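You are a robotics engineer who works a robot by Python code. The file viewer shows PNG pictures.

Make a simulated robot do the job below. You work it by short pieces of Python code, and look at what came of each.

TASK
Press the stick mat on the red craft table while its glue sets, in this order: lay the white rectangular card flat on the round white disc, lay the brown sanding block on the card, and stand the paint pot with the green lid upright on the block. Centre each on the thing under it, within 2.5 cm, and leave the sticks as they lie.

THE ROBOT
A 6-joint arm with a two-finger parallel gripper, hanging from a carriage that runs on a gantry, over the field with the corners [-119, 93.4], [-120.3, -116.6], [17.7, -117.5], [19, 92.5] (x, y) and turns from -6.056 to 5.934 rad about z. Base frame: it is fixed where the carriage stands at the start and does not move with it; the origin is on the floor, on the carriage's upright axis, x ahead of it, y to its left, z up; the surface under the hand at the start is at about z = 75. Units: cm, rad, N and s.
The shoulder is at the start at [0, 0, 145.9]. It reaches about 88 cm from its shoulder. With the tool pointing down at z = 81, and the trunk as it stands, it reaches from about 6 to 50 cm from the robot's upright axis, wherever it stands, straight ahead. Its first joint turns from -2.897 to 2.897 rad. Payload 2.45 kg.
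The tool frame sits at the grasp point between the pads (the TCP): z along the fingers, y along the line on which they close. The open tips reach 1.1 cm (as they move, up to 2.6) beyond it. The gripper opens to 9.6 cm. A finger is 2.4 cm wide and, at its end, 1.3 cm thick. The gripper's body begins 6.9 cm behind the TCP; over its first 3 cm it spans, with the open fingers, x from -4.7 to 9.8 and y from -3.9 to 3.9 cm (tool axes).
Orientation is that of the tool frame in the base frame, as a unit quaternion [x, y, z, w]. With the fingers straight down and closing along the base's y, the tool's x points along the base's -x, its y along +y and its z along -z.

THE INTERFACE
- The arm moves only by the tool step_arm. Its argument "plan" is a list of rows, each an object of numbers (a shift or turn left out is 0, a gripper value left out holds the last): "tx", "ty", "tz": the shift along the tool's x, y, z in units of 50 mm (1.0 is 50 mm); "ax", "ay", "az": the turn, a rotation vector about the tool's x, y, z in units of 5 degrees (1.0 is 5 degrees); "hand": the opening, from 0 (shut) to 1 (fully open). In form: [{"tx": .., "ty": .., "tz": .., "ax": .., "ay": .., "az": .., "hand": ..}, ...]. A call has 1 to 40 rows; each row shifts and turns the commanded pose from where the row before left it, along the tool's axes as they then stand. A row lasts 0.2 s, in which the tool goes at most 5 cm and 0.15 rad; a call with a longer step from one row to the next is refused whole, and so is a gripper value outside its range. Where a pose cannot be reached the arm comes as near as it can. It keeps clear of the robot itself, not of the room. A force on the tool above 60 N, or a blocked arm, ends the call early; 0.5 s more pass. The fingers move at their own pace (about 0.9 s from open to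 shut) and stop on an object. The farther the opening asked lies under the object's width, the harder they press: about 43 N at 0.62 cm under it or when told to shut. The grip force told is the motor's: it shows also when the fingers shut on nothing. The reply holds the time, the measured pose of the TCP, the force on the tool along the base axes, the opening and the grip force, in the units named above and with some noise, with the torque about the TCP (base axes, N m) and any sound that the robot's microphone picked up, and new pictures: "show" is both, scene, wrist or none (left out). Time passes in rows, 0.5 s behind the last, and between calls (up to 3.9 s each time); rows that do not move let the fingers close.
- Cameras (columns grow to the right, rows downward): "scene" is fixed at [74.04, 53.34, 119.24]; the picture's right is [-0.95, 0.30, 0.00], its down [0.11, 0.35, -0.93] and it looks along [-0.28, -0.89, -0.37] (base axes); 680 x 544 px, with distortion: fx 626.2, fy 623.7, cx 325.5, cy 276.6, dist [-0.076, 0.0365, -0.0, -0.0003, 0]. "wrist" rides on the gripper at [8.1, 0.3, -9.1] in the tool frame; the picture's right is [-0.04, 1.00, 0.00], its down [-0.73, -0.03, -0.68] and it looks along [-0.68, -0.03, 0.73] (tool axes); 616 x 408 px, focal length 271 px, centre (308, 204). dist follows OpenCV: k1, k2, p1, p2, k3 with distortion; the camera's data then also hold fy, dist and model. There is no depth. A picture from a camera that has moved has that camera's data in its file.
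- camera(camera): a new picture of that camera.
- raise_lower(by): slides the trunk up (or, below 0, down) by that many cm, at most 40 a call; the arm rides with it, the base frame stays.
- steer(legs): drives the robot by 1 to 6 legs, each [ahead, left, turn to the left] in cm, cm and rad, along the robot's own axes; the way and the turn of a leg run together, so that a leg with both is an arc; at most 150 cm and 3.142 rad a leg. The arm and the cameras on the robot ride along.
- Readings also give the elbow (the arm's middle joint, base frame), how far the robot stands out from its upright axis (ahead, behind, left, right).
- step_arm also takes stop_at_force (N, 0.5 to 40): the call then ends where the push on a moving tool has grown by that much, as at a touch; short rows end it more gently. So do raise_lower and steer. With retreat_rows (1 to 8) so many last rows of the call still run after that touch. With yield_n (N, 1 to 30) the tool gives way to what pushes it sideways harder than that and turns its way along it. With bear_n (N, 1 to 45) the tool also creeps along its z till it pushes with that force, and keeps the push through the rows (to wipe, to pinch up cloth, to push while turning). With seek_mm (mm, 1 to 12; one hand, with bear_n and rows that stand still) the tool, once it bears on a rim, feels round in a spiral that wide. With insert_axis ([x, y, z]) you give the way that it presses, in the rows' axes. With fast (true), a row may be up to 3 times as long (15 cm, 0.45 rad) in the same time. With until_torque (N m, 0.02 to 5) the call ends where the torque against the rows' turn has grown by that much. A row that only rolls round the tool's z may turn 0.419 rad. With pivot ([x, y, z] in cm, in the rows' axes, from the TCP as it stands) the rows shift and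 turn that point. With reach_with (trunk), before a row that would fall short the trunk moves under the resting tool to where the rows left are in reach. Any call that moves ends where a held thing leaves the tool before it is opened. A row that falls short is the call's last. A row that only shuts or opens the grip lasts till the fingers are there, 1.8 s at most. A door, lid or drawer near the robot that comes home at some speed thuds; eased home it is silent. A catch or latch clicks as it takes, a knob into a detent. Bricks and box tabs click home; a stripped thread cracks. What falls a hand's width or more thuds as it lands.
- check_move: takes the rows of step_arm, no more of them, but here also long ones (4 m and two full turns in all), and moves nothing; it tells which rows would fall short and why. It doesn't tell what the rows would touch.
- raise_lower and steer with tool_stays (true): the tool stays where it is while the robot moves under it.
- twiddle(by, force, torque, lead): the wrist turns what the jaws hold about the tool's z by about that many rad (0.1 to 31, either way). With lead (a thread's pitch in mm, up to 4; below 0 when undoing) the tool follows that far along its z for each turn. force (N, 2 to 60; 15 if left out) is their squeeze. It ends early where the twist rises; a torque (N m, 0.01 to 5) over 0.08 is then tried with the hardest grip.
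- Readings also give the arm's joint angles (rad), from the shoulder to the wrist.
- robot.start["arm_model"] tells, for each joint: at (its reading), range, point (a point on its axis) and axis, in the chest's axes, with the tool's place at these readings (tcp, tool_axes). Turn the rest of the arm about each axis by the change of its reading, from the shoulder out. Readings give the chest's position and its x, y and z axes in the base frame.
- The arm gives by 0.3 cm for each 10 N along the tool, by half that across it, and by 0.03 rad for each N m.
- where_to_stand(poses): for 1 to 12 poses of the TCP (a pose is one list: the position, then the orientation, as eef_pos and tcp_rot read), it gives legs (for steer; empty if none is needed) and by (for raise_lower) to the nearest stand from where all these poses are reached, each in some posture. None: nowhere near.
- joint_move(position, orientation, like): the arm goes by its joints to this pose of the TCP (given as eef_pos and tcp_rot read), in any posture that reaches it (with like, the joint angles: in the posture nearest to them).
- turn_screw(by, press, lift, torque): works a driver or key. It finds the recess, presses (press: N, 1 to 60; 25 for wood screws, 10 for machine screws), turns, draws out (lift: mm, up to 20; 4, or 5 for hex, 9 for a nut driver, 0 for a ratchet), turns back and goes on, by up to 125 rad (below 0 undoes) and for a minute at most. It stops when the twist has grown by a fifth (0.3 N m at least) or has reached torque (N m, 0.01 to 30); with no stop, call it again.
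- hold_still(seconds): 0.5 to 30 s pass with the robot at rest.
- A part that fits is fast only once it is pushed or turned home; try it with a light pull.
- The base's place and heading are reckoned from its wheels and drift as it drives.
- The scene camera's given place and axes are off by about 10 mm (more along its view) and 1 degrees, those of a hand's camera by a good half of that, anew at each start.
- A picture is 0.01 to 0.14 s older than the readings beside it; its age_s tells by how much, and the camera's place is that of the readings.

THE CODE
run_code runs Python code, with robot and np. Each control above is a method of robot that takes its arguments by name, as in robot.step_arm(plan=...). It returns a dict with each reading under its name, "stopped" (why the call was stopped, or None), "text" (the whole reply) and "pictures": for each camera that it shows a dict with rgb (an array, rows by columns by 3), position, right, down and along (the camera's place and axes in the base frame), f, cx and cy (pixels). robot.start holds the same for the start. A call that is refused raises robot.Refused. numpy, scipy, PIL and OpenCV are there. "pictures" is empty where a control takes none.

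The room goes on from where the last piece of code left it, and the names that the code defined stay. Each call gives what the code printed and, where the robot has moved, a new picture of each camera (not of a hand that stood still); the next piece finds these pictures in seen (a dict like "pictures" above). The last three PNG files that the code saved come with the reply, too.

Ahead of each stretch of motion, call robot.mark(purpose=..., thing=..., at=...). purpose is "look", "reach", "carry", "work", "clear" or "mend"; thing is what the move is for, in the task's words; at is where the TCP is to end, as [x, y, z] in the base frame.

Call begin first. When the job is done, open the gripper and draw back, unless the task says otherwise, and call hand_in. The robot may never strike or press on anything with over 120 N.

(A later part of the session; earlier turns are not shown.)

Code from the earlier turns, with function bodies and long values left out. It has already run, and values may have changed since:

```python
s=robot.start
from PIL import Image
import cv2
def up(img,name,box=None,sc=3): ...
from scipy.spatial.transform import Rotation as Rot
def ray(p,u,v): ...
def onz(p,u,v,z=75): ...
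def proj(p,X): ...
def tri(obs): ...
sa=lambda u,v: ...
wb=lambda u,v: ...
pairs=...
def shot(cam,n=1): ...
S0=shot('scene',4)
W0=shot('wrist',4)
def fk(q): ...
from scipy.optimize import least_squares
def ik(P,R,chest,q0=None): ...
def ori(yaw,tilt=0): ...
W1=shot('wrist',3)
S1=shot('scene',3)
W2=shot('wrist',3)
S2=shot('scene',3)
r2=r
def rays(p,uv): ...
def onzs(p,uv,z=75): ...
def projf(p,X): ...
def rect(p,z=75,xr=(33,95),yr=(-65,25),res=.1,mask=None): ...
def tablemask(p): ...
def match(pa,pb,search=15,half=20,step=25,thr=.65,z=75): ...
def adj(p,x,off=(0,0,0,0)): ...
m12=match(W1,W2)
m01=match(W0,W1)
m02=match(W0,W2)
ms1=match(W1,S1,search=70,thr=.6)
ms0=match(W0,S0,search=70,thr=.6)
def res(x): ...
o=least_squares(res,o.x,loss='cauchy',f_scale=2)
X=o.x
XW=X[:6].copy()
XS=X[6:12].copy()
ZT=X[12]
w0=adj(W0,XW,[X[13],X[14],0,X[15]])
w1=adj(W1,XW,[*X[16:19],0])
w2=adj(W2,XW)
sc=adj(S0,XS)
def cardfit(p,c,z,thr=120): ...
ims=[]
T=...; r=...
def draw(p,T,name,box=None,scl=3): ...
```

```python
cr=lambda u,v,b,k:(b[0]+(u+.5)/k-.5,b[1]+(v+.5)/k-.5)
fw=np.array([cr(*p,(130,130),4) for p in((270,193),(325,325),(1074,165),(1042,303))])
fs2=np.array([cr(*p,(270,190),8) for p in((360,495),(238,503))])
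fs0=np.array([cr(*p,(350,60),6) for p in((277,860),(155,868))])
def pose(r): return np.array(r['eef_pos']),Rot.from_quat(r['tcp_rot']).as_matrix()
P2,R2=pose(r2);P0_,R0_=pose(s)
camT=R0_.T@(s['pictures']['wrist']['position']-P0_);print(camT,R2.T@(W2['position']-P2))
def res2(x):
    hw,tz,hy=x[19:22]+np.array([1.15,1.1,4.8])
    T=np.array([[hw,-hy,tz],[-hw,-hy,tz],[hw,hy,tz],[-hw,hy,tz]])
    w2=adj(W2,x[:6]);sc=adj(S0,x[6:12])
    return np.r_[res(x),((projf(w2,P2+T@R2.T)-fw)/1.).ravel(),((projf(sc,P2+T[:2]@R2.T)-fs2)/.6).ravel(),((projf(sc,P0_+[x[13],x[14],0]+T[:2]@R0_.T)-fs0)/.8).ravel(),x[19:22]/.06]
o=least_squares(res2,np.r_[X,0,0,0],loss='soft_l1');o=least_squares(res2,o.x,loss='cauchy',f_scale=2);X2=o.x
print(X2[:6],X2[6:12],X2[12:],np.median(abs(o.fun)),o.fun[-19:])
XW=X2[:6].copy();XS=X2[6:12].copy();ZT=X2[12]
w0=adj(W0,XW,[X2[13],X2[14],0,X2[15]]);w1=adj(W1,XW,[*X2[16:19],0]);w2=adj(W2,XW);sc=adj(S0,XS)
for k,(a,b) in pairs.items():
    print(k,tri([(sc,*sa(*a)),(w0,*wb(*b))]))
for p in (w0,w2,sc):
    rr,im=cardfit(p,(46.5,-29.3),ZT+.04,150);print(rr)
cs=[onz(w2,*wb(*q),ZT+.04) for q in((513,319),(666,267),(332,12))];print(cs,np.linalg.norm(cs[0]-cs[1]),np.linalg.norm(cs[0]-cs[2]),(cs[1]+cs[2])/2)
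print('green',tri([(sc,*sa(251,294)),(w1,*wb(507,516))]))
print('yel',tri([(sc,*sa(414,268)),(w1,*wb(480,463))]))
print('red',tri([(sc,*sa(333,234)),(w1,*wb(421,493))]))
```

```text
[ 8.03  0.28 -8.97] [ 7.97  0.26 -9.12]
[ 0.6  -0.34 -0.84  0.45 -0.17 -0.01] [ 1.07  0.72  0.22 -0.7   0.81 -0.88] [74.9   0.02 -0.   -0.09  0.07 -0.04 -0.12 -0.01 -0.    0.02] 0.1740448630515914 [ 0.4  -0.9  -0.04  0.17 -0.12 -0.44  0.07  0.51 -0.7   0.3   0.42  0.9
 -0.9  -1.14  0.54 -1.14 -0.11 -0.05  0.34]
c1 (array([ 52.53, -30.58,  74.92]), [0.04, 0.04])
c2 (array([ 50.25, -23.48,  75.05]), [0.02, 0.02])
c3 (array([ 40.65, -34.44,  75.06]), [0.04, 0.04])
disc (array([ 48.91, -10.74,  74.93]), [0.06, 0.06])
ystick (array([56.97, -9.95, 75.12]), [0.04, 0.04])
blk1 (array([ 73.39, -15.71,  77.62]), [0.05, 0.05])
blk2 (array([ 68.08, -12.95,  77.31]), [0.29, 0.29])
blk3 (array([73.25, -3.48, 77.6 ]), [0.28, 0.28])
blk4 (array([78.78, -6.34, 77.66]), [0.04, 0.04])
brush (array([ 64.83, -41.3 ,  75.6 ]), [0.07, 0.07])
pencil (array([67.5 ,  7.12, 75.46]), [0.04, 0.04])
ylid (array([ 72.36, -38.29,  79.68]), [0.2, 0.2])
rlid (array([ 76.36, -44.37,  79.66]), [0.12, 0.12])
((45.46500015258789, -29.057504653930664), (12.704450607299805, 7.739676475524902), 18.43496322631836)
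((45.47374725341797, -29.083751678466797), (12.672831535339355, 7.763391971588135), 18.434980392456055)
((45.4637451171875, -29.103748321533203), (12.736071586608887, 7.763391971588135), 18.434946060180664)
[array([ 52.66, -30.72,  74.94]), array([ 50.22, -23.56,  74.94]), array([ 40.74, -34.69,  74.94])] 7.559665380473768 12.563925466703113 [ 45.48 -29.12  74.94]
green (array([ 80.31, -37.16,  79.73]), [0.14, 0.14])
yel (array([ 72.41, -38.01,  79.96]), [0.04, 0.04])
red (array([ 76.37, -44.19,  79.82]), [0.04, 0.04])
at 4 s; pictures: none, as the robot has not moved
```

```python
last=r2
def path_rows(P,R,Ps,Rs,hands=None):
    rows=[]
    for i,(p,Rn) in enumerate(zip(Ps,Rs)):
        t=R.T@(p-P)/5;a=np.degrees(Rot.from_matrix(R.T@Rn).as_rotvec())/5
        row=dict(zip(('tx','ty','tz','ax','ay','az'),map(float,np.r_[t,a])))
        if hands is not None and hands[i] is not None: row['hand']=float(hands[i])
        rows.append(row);P,R=p,Rn
    return rows
from math import comb
def plan(target,Rt=None,via=(),width=None,v=3.0,w=.11,n=None,start=None,rspan=(0,1),hand_at=0):
    P,R=start or pose(last);Rt=R if Rt is None else Rt
    C=np.array([P,*via,target],float);k=len(C)-1
    u=np.linspace(0,1,400);B=sum(comb(k,i)*(u**i*(1-u)**(k-i))[:,None]*C[i] for i in range(k+1))
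    L=np.r_[0,np.cumsum(np.linalg.norm(np.diff(B,axis=0),axis=1))]
    rv=Rot.from_matrix(R.T@Rt).as_rotvec()
    def mk(n):
        t=np.arange(1,n+1)/n;e=.35*t+.65*(3*t**2-2*t**3)
        Ps=np.stack([np.interp(e*L[-1],L,B[:,j]) for j in range(3)],1)
        g=np.clip((e-rspan[0])/(rspan[1]-rspan[0]),0,1)
        return Ps,g
    if n is None:
        n=2
        while True:
            Ps,g=mk(n)
            if np.linalg.norm(np.diff(np.vstack([P,Ps]),axis=0),axis=1).max()<=v and np.diff(np.r_[0,g]).max()*np.linalg.norm(rv)<=w: break
            n+=1
    Ps,g=mk(n);Rs=[R@Rot.from_rotvec(rv*x).as_matrix() for x in g]
    global lastpath;lastpath=(Ps,Rs)
    hands=None if width is None else [min(1,width/9.6) if i>=hand_at else None for i in range(n)]
    return path_rows(P,R,Ps,Rs,hands)
def run(rows,**k):
    global last
    last=robot.step_arm(plan=rows,**k)
    print('\n'.join(l for l in last['text'].split('\n') if not l.startswith(('elbow','trunk','robot x','stands','chest axes'))));print()
    return last
CARD=np.array([45.48,-29.1]);RC=ori(18.5)
run(plan([*CARD,77.7],RC,via=[[*CARD,83]],width=8.5,v=2.2,w=.08))
W3=shot('wrist',4);S3=shot('scene',4);r3=last
up(W3['rgb'],'a.png',(120,0,500,300),4);up(S3['rgb'],'b.png',(260,250,400,360),9)
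```

```text
t: 5.9
eef_pos: [45.44, -29.08, 77.73]
tcp_rot: [-0.162, 0.987, 0.002, 0.0]
ft_force: [1.1, 0.1, -0.6]
ft_torque: [0.01, -0.03, -0.02]
grip_width: 8.49
gripper_force: 0.0
joint angles: [0.126, 0.281, 0.0, 1.436, 0.003, -1.717, -0.445]
joints allow a turn about the tool's z of: [3.316, -2.443]
chest position: [1.73, -23.88, 131.94]
at 6 s; pictures: scene, wrist, a.png, b.png
```

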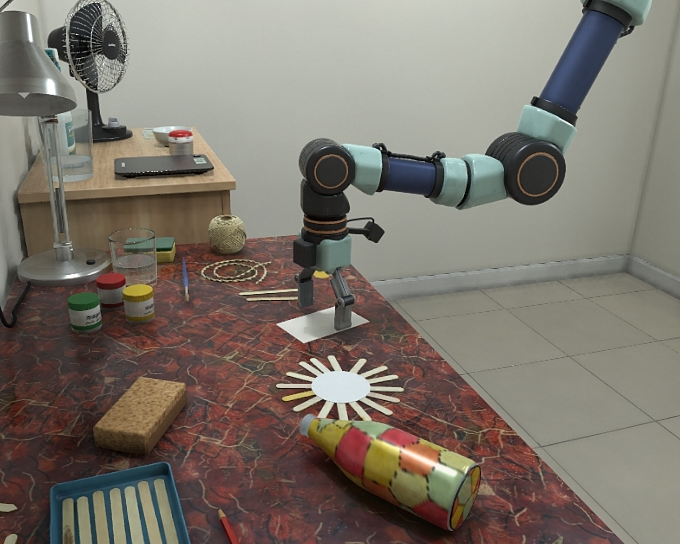

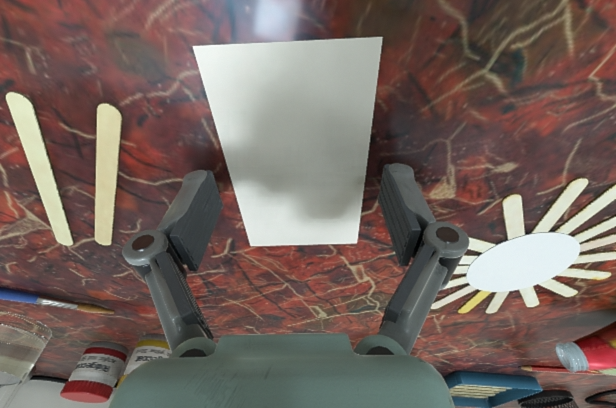

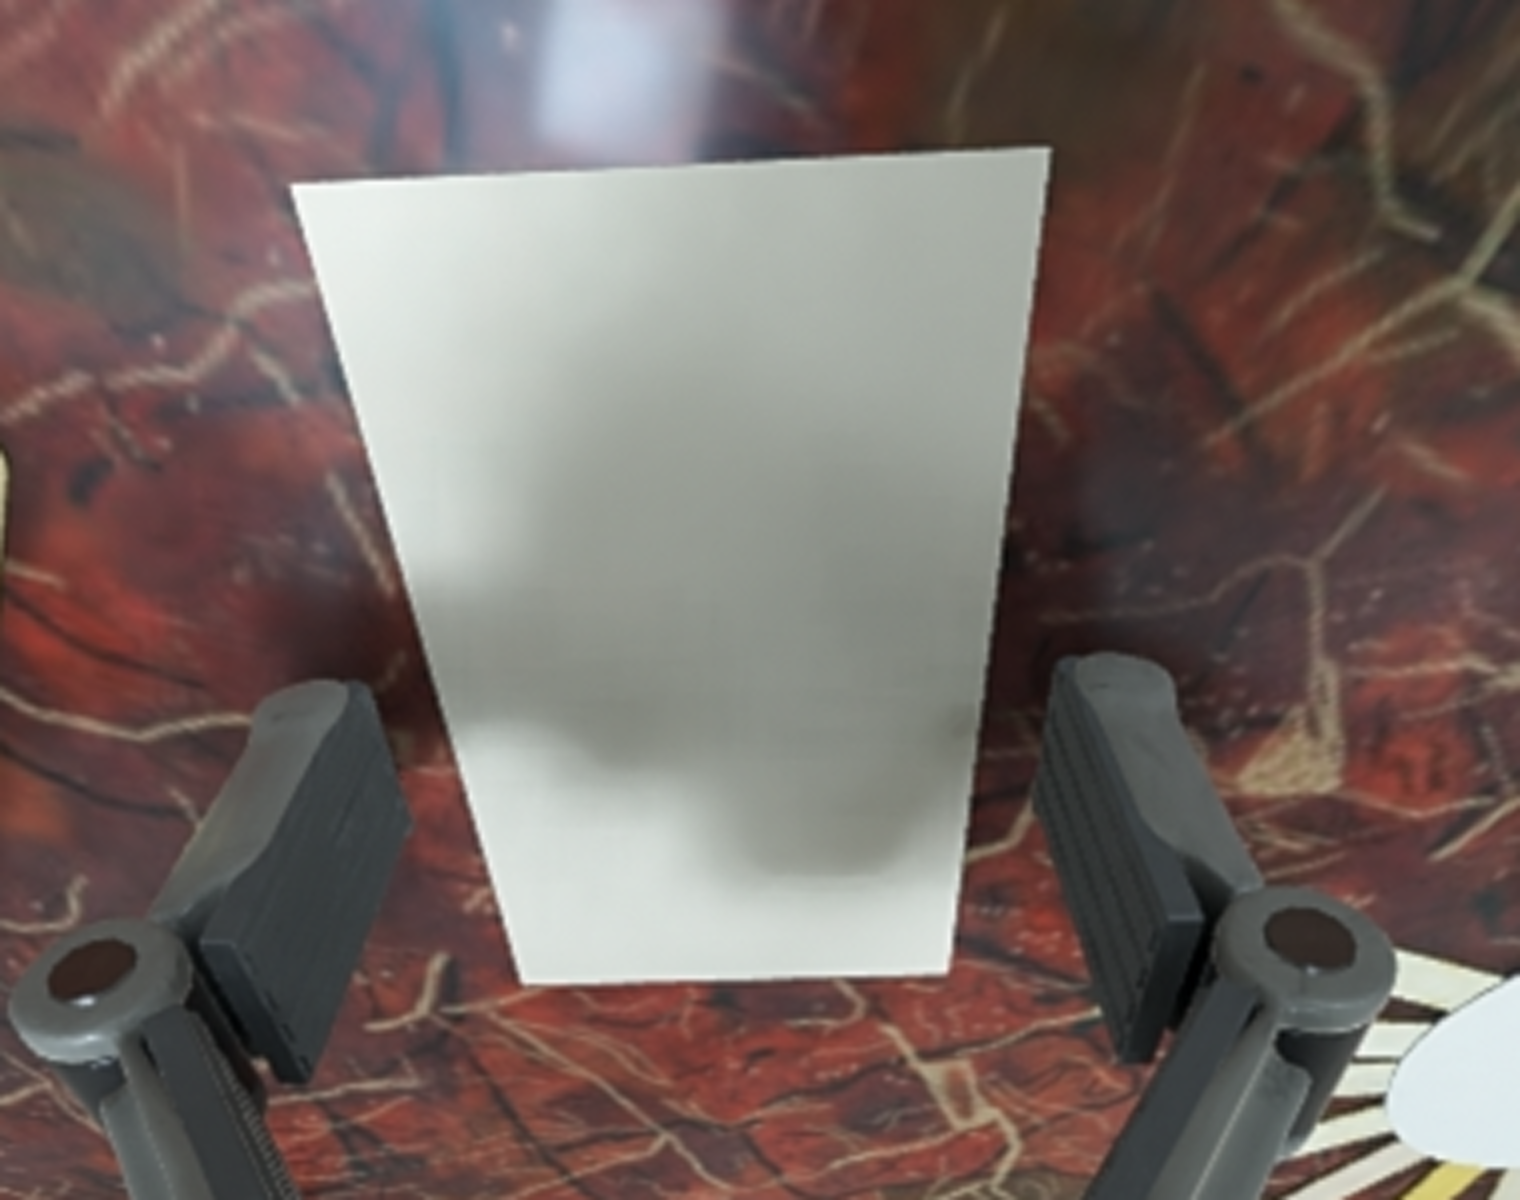

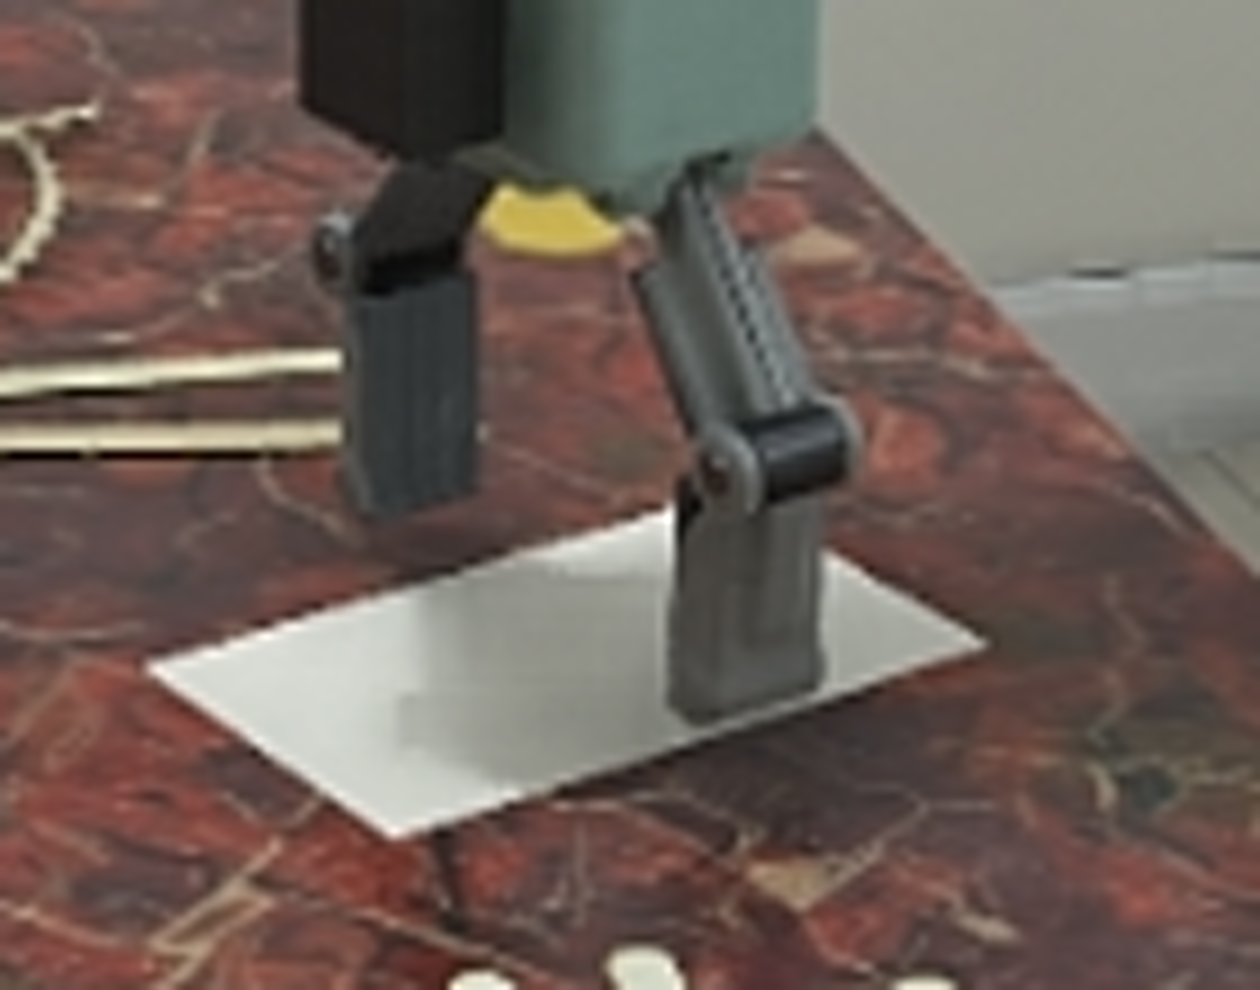

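```python
w3=adj(W3,XW);P,R=pose(last)
cs=np.array([onz(w3,*cr(*q,(120,0),4),ZT+.04) for q in((291,185),(1050,147),(948,973),(523,984))])
print((cs-P)@R, cs.mean(0))
off=((cs.mean(0)-P)@R)[1];print(off)
assert abs(off)<.3
rows=path_rows(P,R,[P+R[:,1]*off*min(1,i/3)-np.array([0,0,d]) for i,d in enumerate([.35,.65,.85,1.0,1.12,1.24,1.36,1.48,1.6,1.72],1)],[RC]*10)
run(rows,stop_at_force=4)
W4=shot('wrist',3);up(W4['rgb'],'a.png',(150,110,450,260),5)
```

```text
[[ 6.42 -3.95  2.77]
 [ 6.44  3.53  2.8 ]
 [-6.11  3.54  2.81]
 [-6.11 -3.97  2.78]] [ 45.36 -29.32  74.94]
-0.21462312540601855
t: 8.0
eef_pos: [45.47, -29.44, 76.67]
tcp_rot: [-0.158, 0.987, -0.002, -0.001]
ft_force: [-0.1, -0.6, 1.9]
ft_torque: [0.04, -0.03, 0.05]
grip_width: 8.49
gripper_force: 0.2
joint angles: [0.129, 0.284, 0.0, 1.396, -0.005, -1.679, -0.44]
joints allow a turn about the tool's z of: [3.316, -2.443]
chest position: [1.73, -23.89, 131.94]
stopped in row 8: the force on the tool changed by as much as was asked; the commanded pose now lies on the row's line, as far along as the tool got
at 8 s; pictures: scene, wrist, a.png
```

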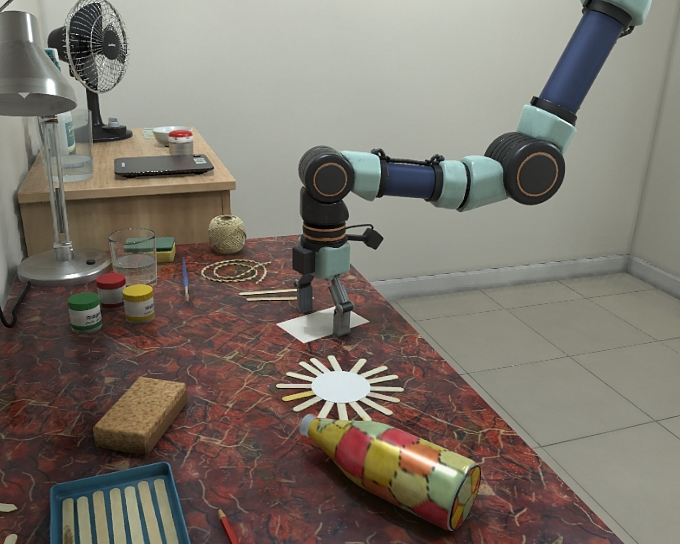

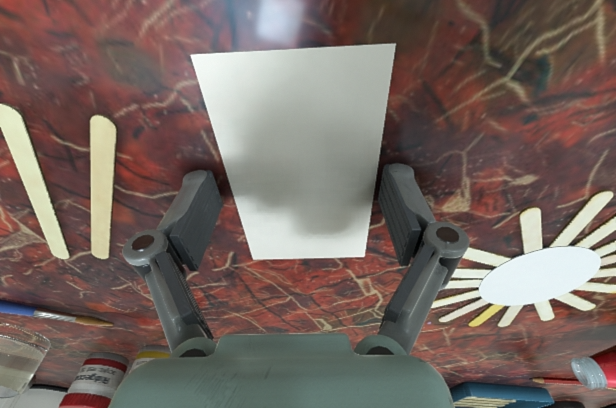

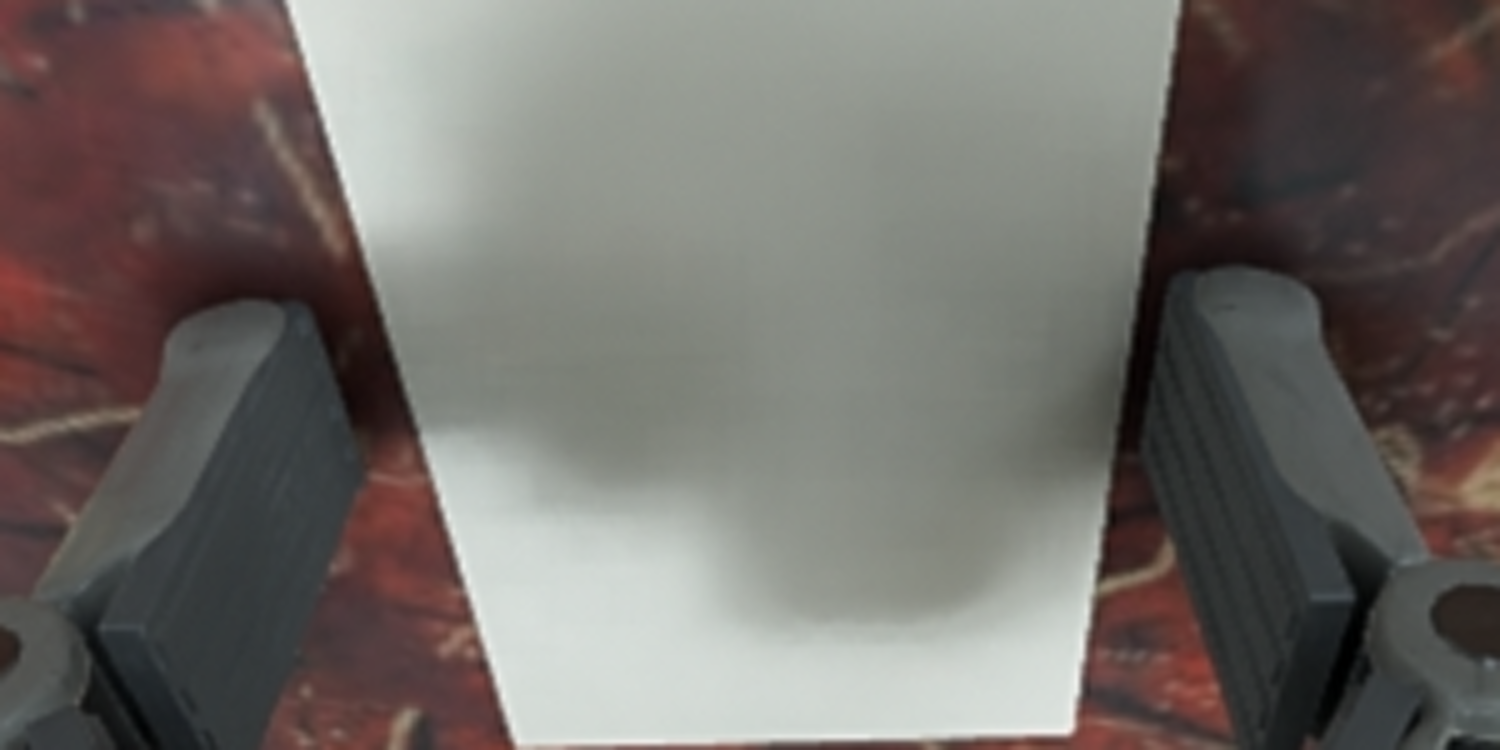

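```python
run([{'ty':.025,'tz':-.01,'hand':7.2/9.6},{},{},{}])
W5=shot('wrist',3);S5=shot('scene',3);up(W5['rgb'],'a.png',(150,30,450,280),4);up(S5['rgb'],'b.png',(260,270,400,360),8)
```

```text
t: 8.8
eef_pos: [45.58, -29.19, 77.01]
tcp_rot: [-0.158, 0.987, -0.001, 0.0]
ft_force: [-2.5, 0.2, 10.0]
mean force: [-1.93, 1.37, 8.65]
ft_torque: [0.03, 0.06, 0.0]
grip_width: 7.09
gripper_force: 4.0
joint angles: [0.126, 0.284, 0.0, 1.408, 0.0, -1.693, -0.44]
joints allow a turn about the tool's z of: [3.316, -2.443]
chest position: [1.74, -23.87, 131.95]
at 9 s; pictures: scene, wrist, a.png, b.png
```

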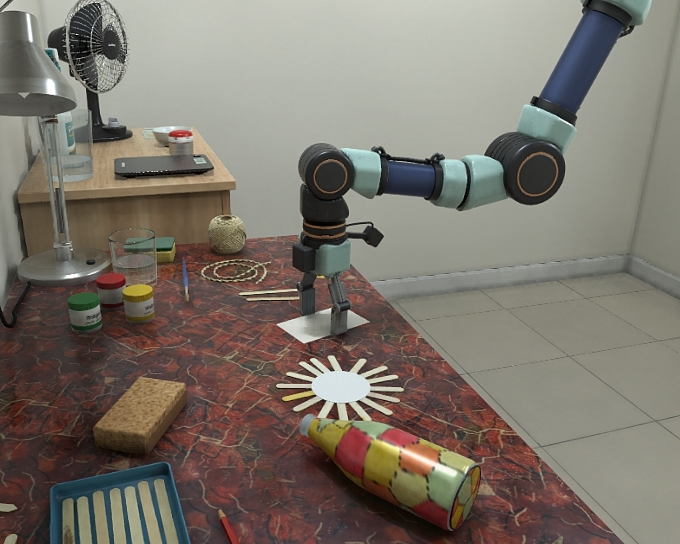

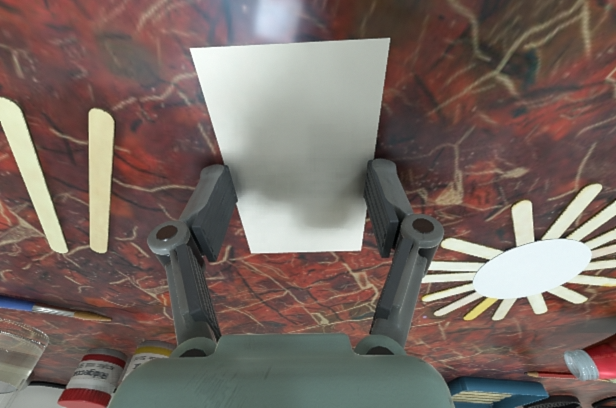

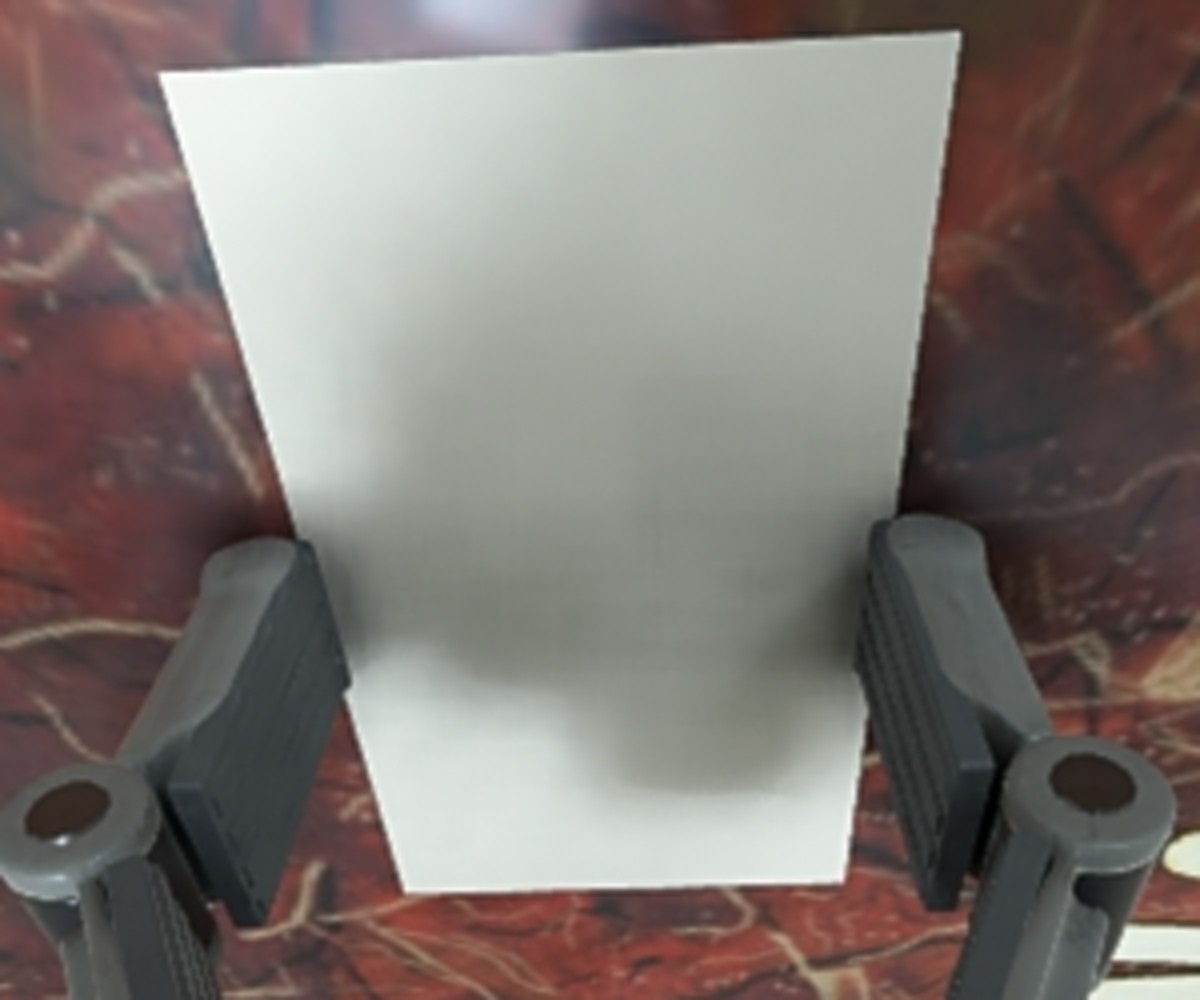

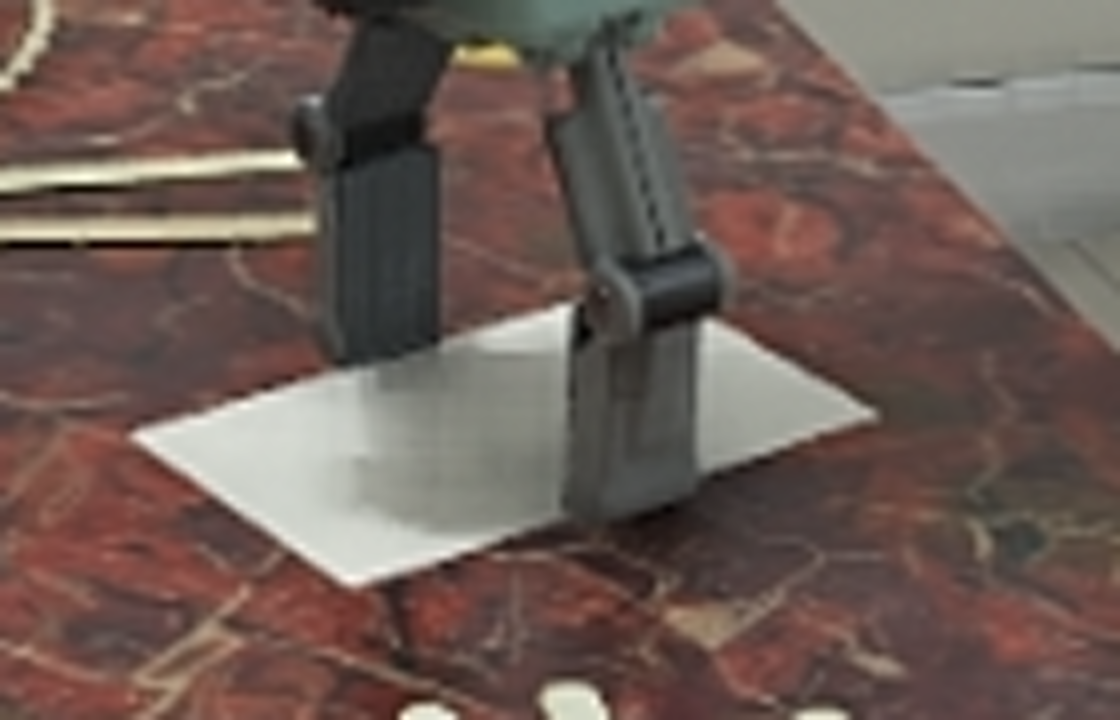

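```python
def edgefit(p,corners):
    g=p['rgb'].astype(np.float32).min(2);from scipy.ndimage import map_coordinates as mc
    C=np.array(corners,float);Ls=[]
    for i in range(4):
        a,b=C[i],C[(i+1)%4];d=(b-a)/np.linalg.norm(b-a);n=np.array([-d[1],d[0]]);pts=[]
        for t in np.linspace(.05,.95,60):
            c=a+(b-a)*t;ss=np.arange(-4,4.01,.25);v=mc(g,[c[1]+ss*n[1],c[0]+ss*n[0]],order=1);dv=np.abs(np.gradient(v))**2
            pts.append(c+n*(dv@ss)/dv.sum())
        vx,vy,x0,y0=cv2.fitLine(np.array(pts,np.float32),cv2.DIST_WELSCH,.5,.001,.001).ravel()
        Ls.append(np.cross([x0,y0,1.],[float(x0)+float(vx),float(y0)+float(vy),1.]))
    out=[np.cross(Ls[i-1],Ls[i]) for i in range(4)]
    return np.array([o[:2]/o[2] for o in out])
w4=adj(W4,XW);w5=adj(W5,XW)
for w,c in((w3,[(192.4,45.9),(382,36.4),(356.6,243),(250.4,245.6)]),(w4,[(190.5,54),(395.5,42.5),(364.5,256.5),(252,259.5)]),(w5,[(189.6,47.9),(389.9,37.4),(361,250.4),(250.4,252.9)])):
    e=edgefit(w,c);Cw=onzs(w,e,ZT+.04)
    m=match(w,w3,search=8,half=12,step=12,z=ZT) if w is not w3 else None
    sh=0
    if m is not None:
        A=onzs(w,m[:,:2],ZT);B=onzs(w3,m[:,2:],ZT);k=np.linalg.norm(A[:,:2]-CARD,axis=1)<12;sh=np.median((B-A)[k],0)
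    print(Cw.mean(0)+sh,np.linalg.norm(Cw-np.roll(Cw,1,0),axis=1))
up(W5['rgb'],'a.png',(205,145,265,215),14)
```

```text
[ 45.37 -29.33  74.94] [12.58  7.51 12.58  7.55]
[ 45.37 -29.32  74.94] [12.54  7.49 12.56  7.53]
[ 45.31 -29.27  74.94] [12.7   7.59 12.67  7.6 ]
at 9 s; pictures: a.png
```

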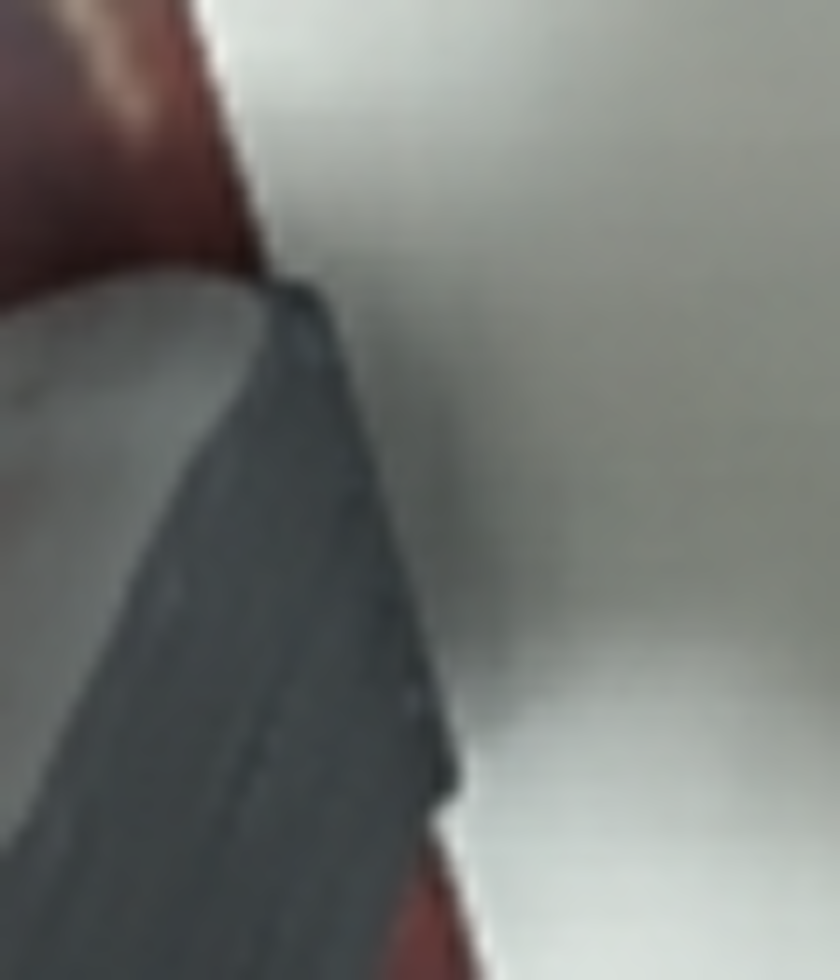

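```python
def reloc(w,refs,near=None,rad=30,z=None):
    z=ZT if z is None else z;U=[];Xs=[]
    for ref in refs:
        m=match(w,ref,search=10,half=14,step=12,z=z,thr=.7)
        if len(m)==0: continue
        B=onzs(ref,m[:,2:],z);k=np.linalg.norm(B[:,:2]-w['position'][:2],axis=1)<rad
        U.append(m[k,:2]);Xs.append(B[k])
    U=np.vstack(U);Xs=np.vstack(Xs)
    o=least_squares(lambda x:np.r_[(projf(adj(w,x),Xs)-U).ravel(),x*.5],np.zeros(6),loss='soft_l1',f_scale=.3)
    print('reloc',len(U),o.x,np.median(abs(o.fun)).round(2))
    return adj(w,o.x)
np.set_printoptions(precision=3)
for w,c in((w4,[(190.5,54),(395.5,42.5),(364.5,256.5),(252,259.5)]),(w5,[(189.6,47.9),(389.9,37.4),(361,250.4),(250.4,252.9)])):
    ww=reloc(w,[w3],rad=22);Cw=onzs(ww,edgefit(w,c),ZT+.04);print(Cw,Cw.mean(0),np.linalg.norm(Cw-np.roll(Cw,1,0),axis=1))
np.set_printoptions(precision=2)
```

```text
reloc 66 [ 0.089  0.053 -0.007  0.065 -0.119 -0.189] 0.08
[[ 40.62  -34.88   74.937]
 [ 38.208 -27.763  74.937]
 [ 50.114 -23.75   74.937]
 [ 52.553 -30.897  74.937]] [ 45.374 -29.322  74.937] [12.58   7.515 12.565  7.551]
reloc 63 [-0.119 -0.068  0.085 -0.033  0.053 -0.005] 0.07
[[ 40.598 -34.802  74.937]
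 [ 38.197 -27.678  74.937]
 [ 50.113 -23.691  74.937]
 [ 52.539 -30.828  74.937]] [ 45.362 -29.249  74.937] [12.585  7.517 12.565  7.538]
at 9 s; pictures: none, as the robot has not moved
```

```python
robot.mark(purpose='carry',thing='white rectangular card',at=[48.9,-10.9,77.4])
run([{'tz':-.04},{'tz':-.06},{'tz':-.08},{'tz':-.08},{'tz':-.06}])
W6=shot('wrist',3);S6=shot('scene',3);up(W6['rgb'],'a.png',(150,10,450,280),4);up(S6['rgb'],'b.png',(260,270,400,360),8)
```

```text
t: 9.9
eef_pos: [45.49, -29.11, 77.84]
tcp_rot: [-0.158, 0.987, -0.001, 0.0]
ft_force: [0.5, -0.6, 0.1]
ft_torque: [0.0, 0.0, -0.01]
grip_width: 7.27
gripper_force: 0.0
joint angles: [0.129, 0.283, 0.0, 1.438, 0.0, -1.721, -0.442]
joints allow a turn about the tool's z of: [3.316, -2.443]
chest position: [1.73, -23.88, 131.94]
stopped in row 4: the held thing left the tool; the commanded pose is now the measured one
at 10 s; pictures: scene, wrist, a.png, b.png
```

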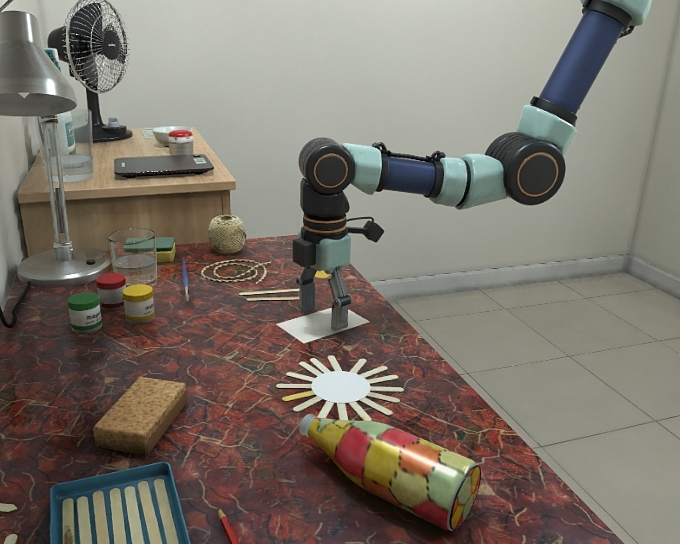

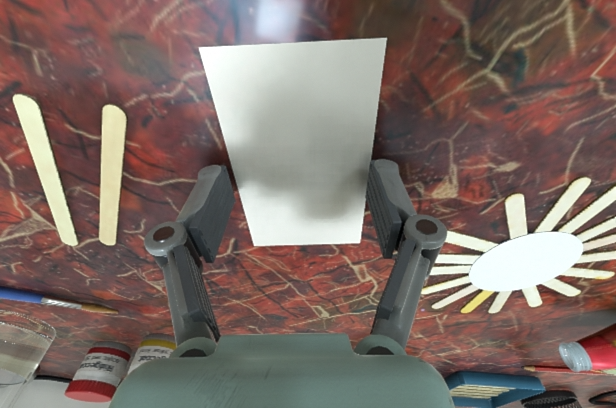

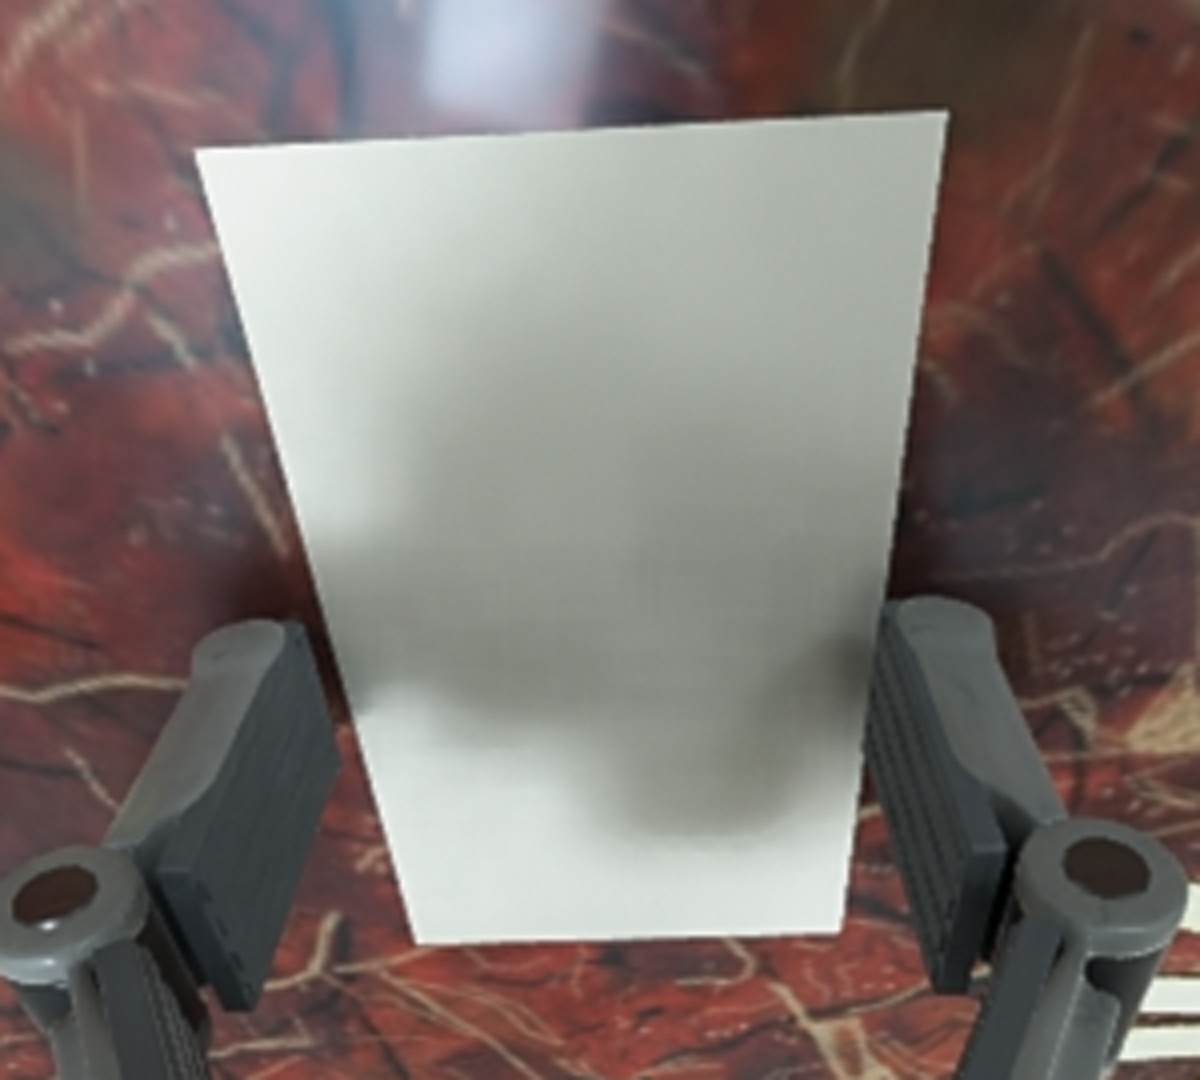

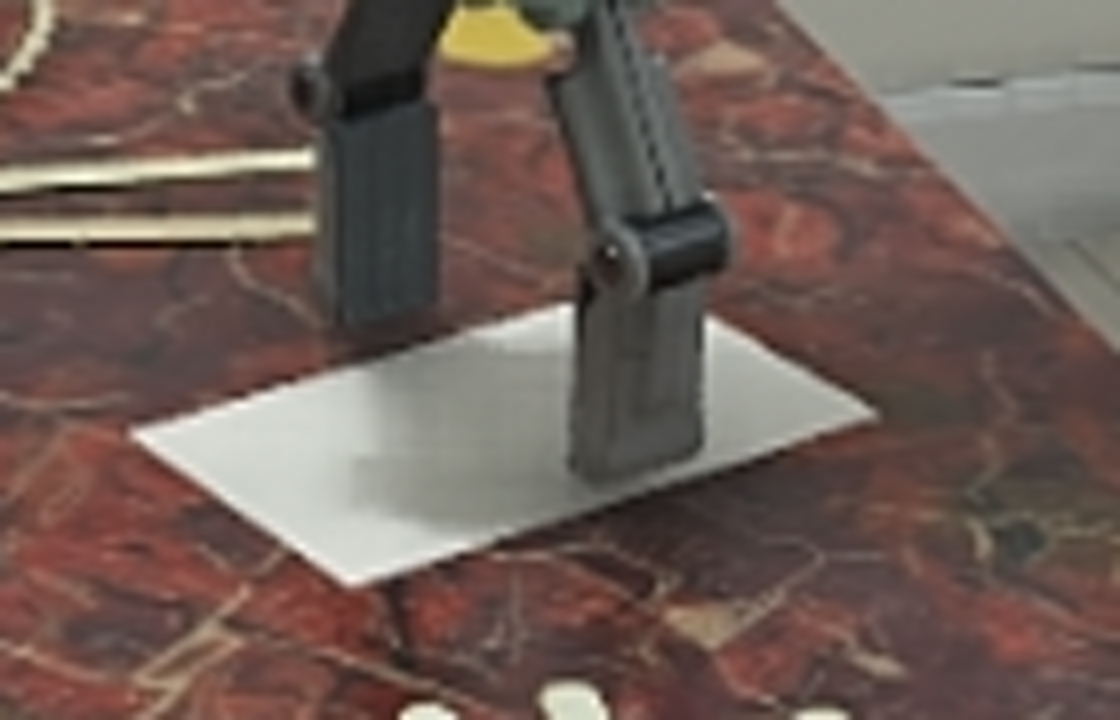

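```python
im,m,G=rect(sc,ZT,(25,60),(-50,0),.05)
Image.fromarray(im).save('a.png')
g=im[...,1].astype(float)
E=[]
for j in range(50,1000,50):
    col=g[60:240,j-10:j+10].mean(1);d=-np.gradient(col);i=d.argmax();E.append(G[60+i,j,:2])
E=np.array(E);print(E.T);pe=np.polyfit(E[:,1],E[:,0],1);print(pe,np.degrees(pe[0]),np.polyval(pe,-29.3))
w6=adj(W6,XW);Cw=onzs(w6,edgefit(w6,[(198.5,47),(386.5,37.4),(360,243),(253.5,245.6)]),ZT+.04);print(Cw.mean(0))
```

```text
[[ 32.5   32.5   32.5   32.5   32.5   32.5   32.55  32.65  32.6   32.55
   32.6   32.65  32.65  32.65  32.65  32.65  32.7   32.7   32.7 ]
 [-47.5  -45.   -42.5  -40.   -37.5  -35.   -32.5  -30.   -27.5  -25.
  -22.5  -20.   -17.5  -15.   -12.5  -10.    -7.5   -5.    -2.5 ]]
[ 0.01 32.72] 0.29552559959381874 32.57255789473694
[ 45.27 -29.13  74.94]
at 10 s; pictures: a.png
```

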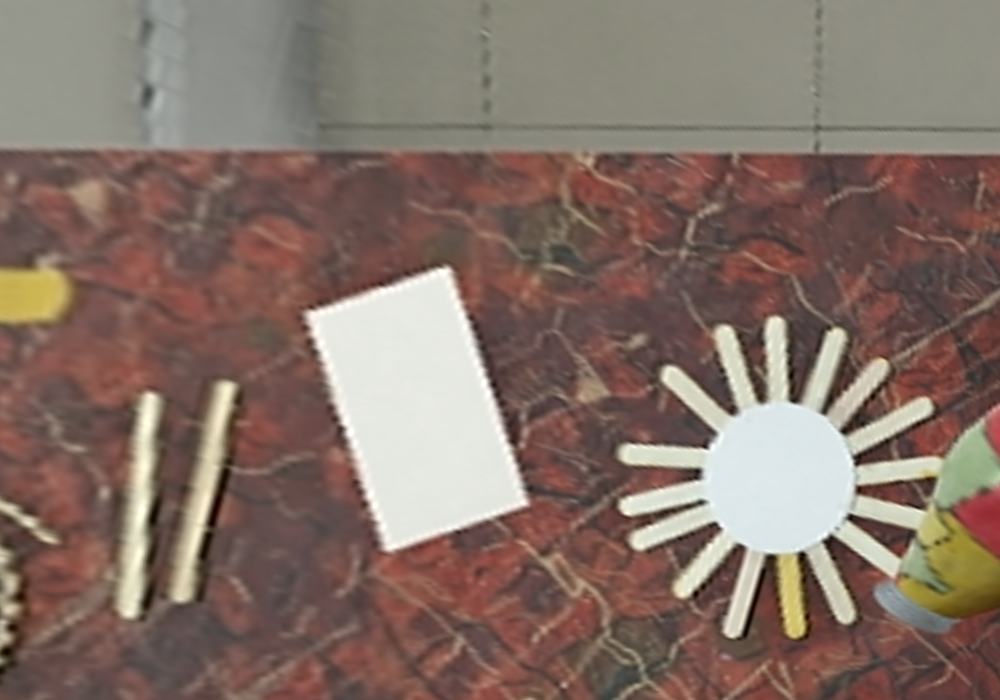

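```python
robot.mark(purpose='reach',thing='white rectangular card',at=[45.5,-29.1,77.4])
run([{'hand':5/9.6,'tz':.01},{'tz':.015}]+[{'tz':.024}]*7,stop_at_force=4)
up(shot('wrist',2)['rgb'],'a.png',(150,10,450,280),3)
```

```text
t: 11.8
eef_pos: [45.55, -29.32, 77.47]
tcp_rot: [-0.158, 0.987, -0.001, 0.0]
ft_force: [-0.1, 0.4, 0.8]
ft_torque: [0.0, 0.02, 0.02]
grip_width: 4.95
gripper_force: 0.1
joint angles: [0.129, 0.283, 0.0, 1.428, 0.0, -1.71, -0.442]
joints allow a turn about the tool's z of: [3.316, -2.443]
chest position: [1.73, -23.88, 131.94]
stopped in row 6: the force on the tool changed by as much as was asked; the commanded pose now lies on the row's line, as far along as the tool got
at 12 s; pictures: scene, wrist, a.png
```

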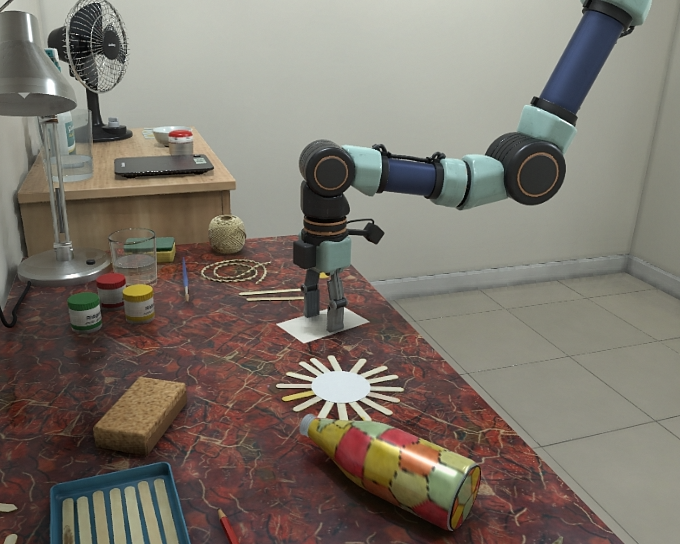

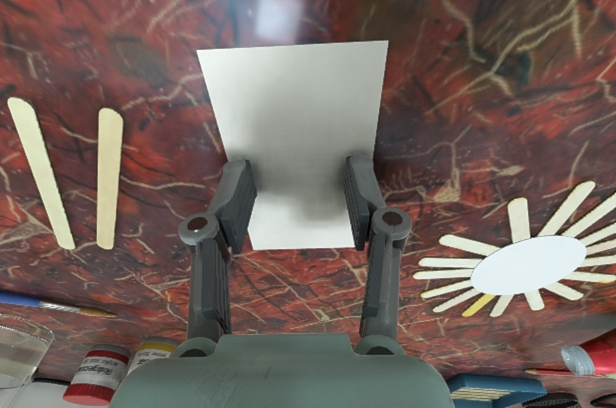

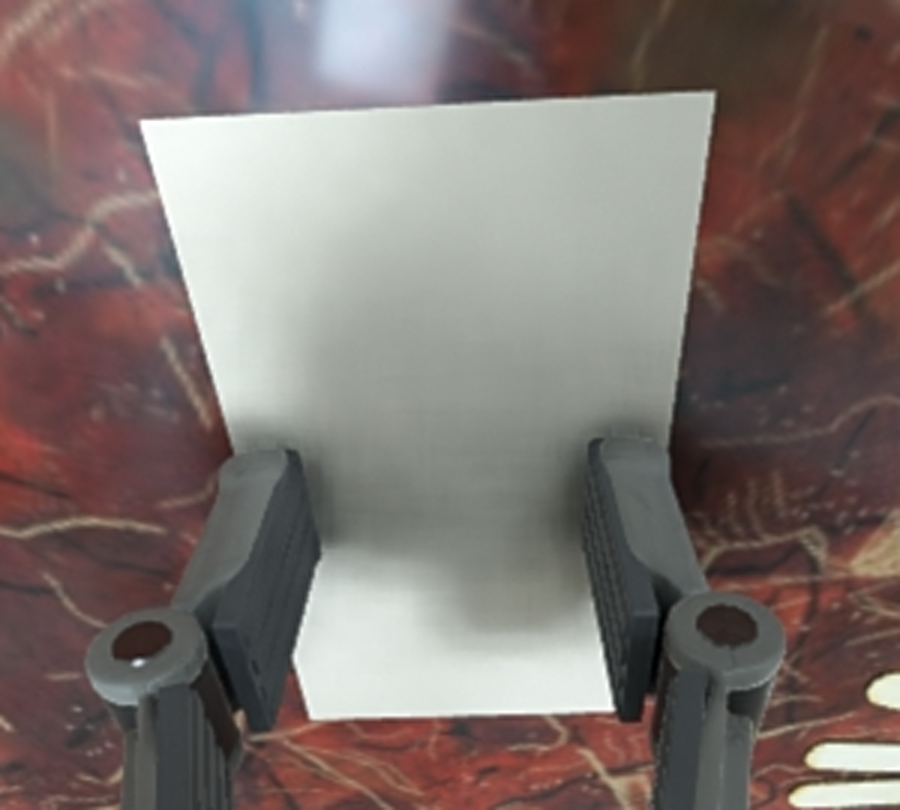

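```python
robot.mark(purpose='work',thing='white rectangular card',at=[34.9,-29.3,77.4])
P,R=pose(last)
rows=[{'tz':.016},{}]+plan([34.9,-29.3,P[2]],ori(-.5),v=1.0,w=.04)
run(rows,bear_n=4)
W7=shot('wrist',3);S7=shot('scene',3);up(W7['rgb'],'a.png',(120,0,500,300),3);up(S7['rgb'],'b.png',(280,240,450,370),6)
```

```text
t: 15.7
eef_pos: [34.87, -29.28, 77.46]
tcp_rot: [0.005, 1.0, -0.002, 0.001]
ft_force: [1.4, 0.7, 3.6]
ft_torque: [-0.02, -0.03, -0.02]
grip_width: 4.95
gripper_force: 0.0
joint angles: [0.164, -0.019, 0.0, 1.81, -0.002, -1.789, -0.15]
joints allow a turn about the tool's z of: [3.142, -2.793]
chest position: [1.75, -23.9, 131.94]
at 16 s; pictures: scene, wrist, a.png, b.png
```

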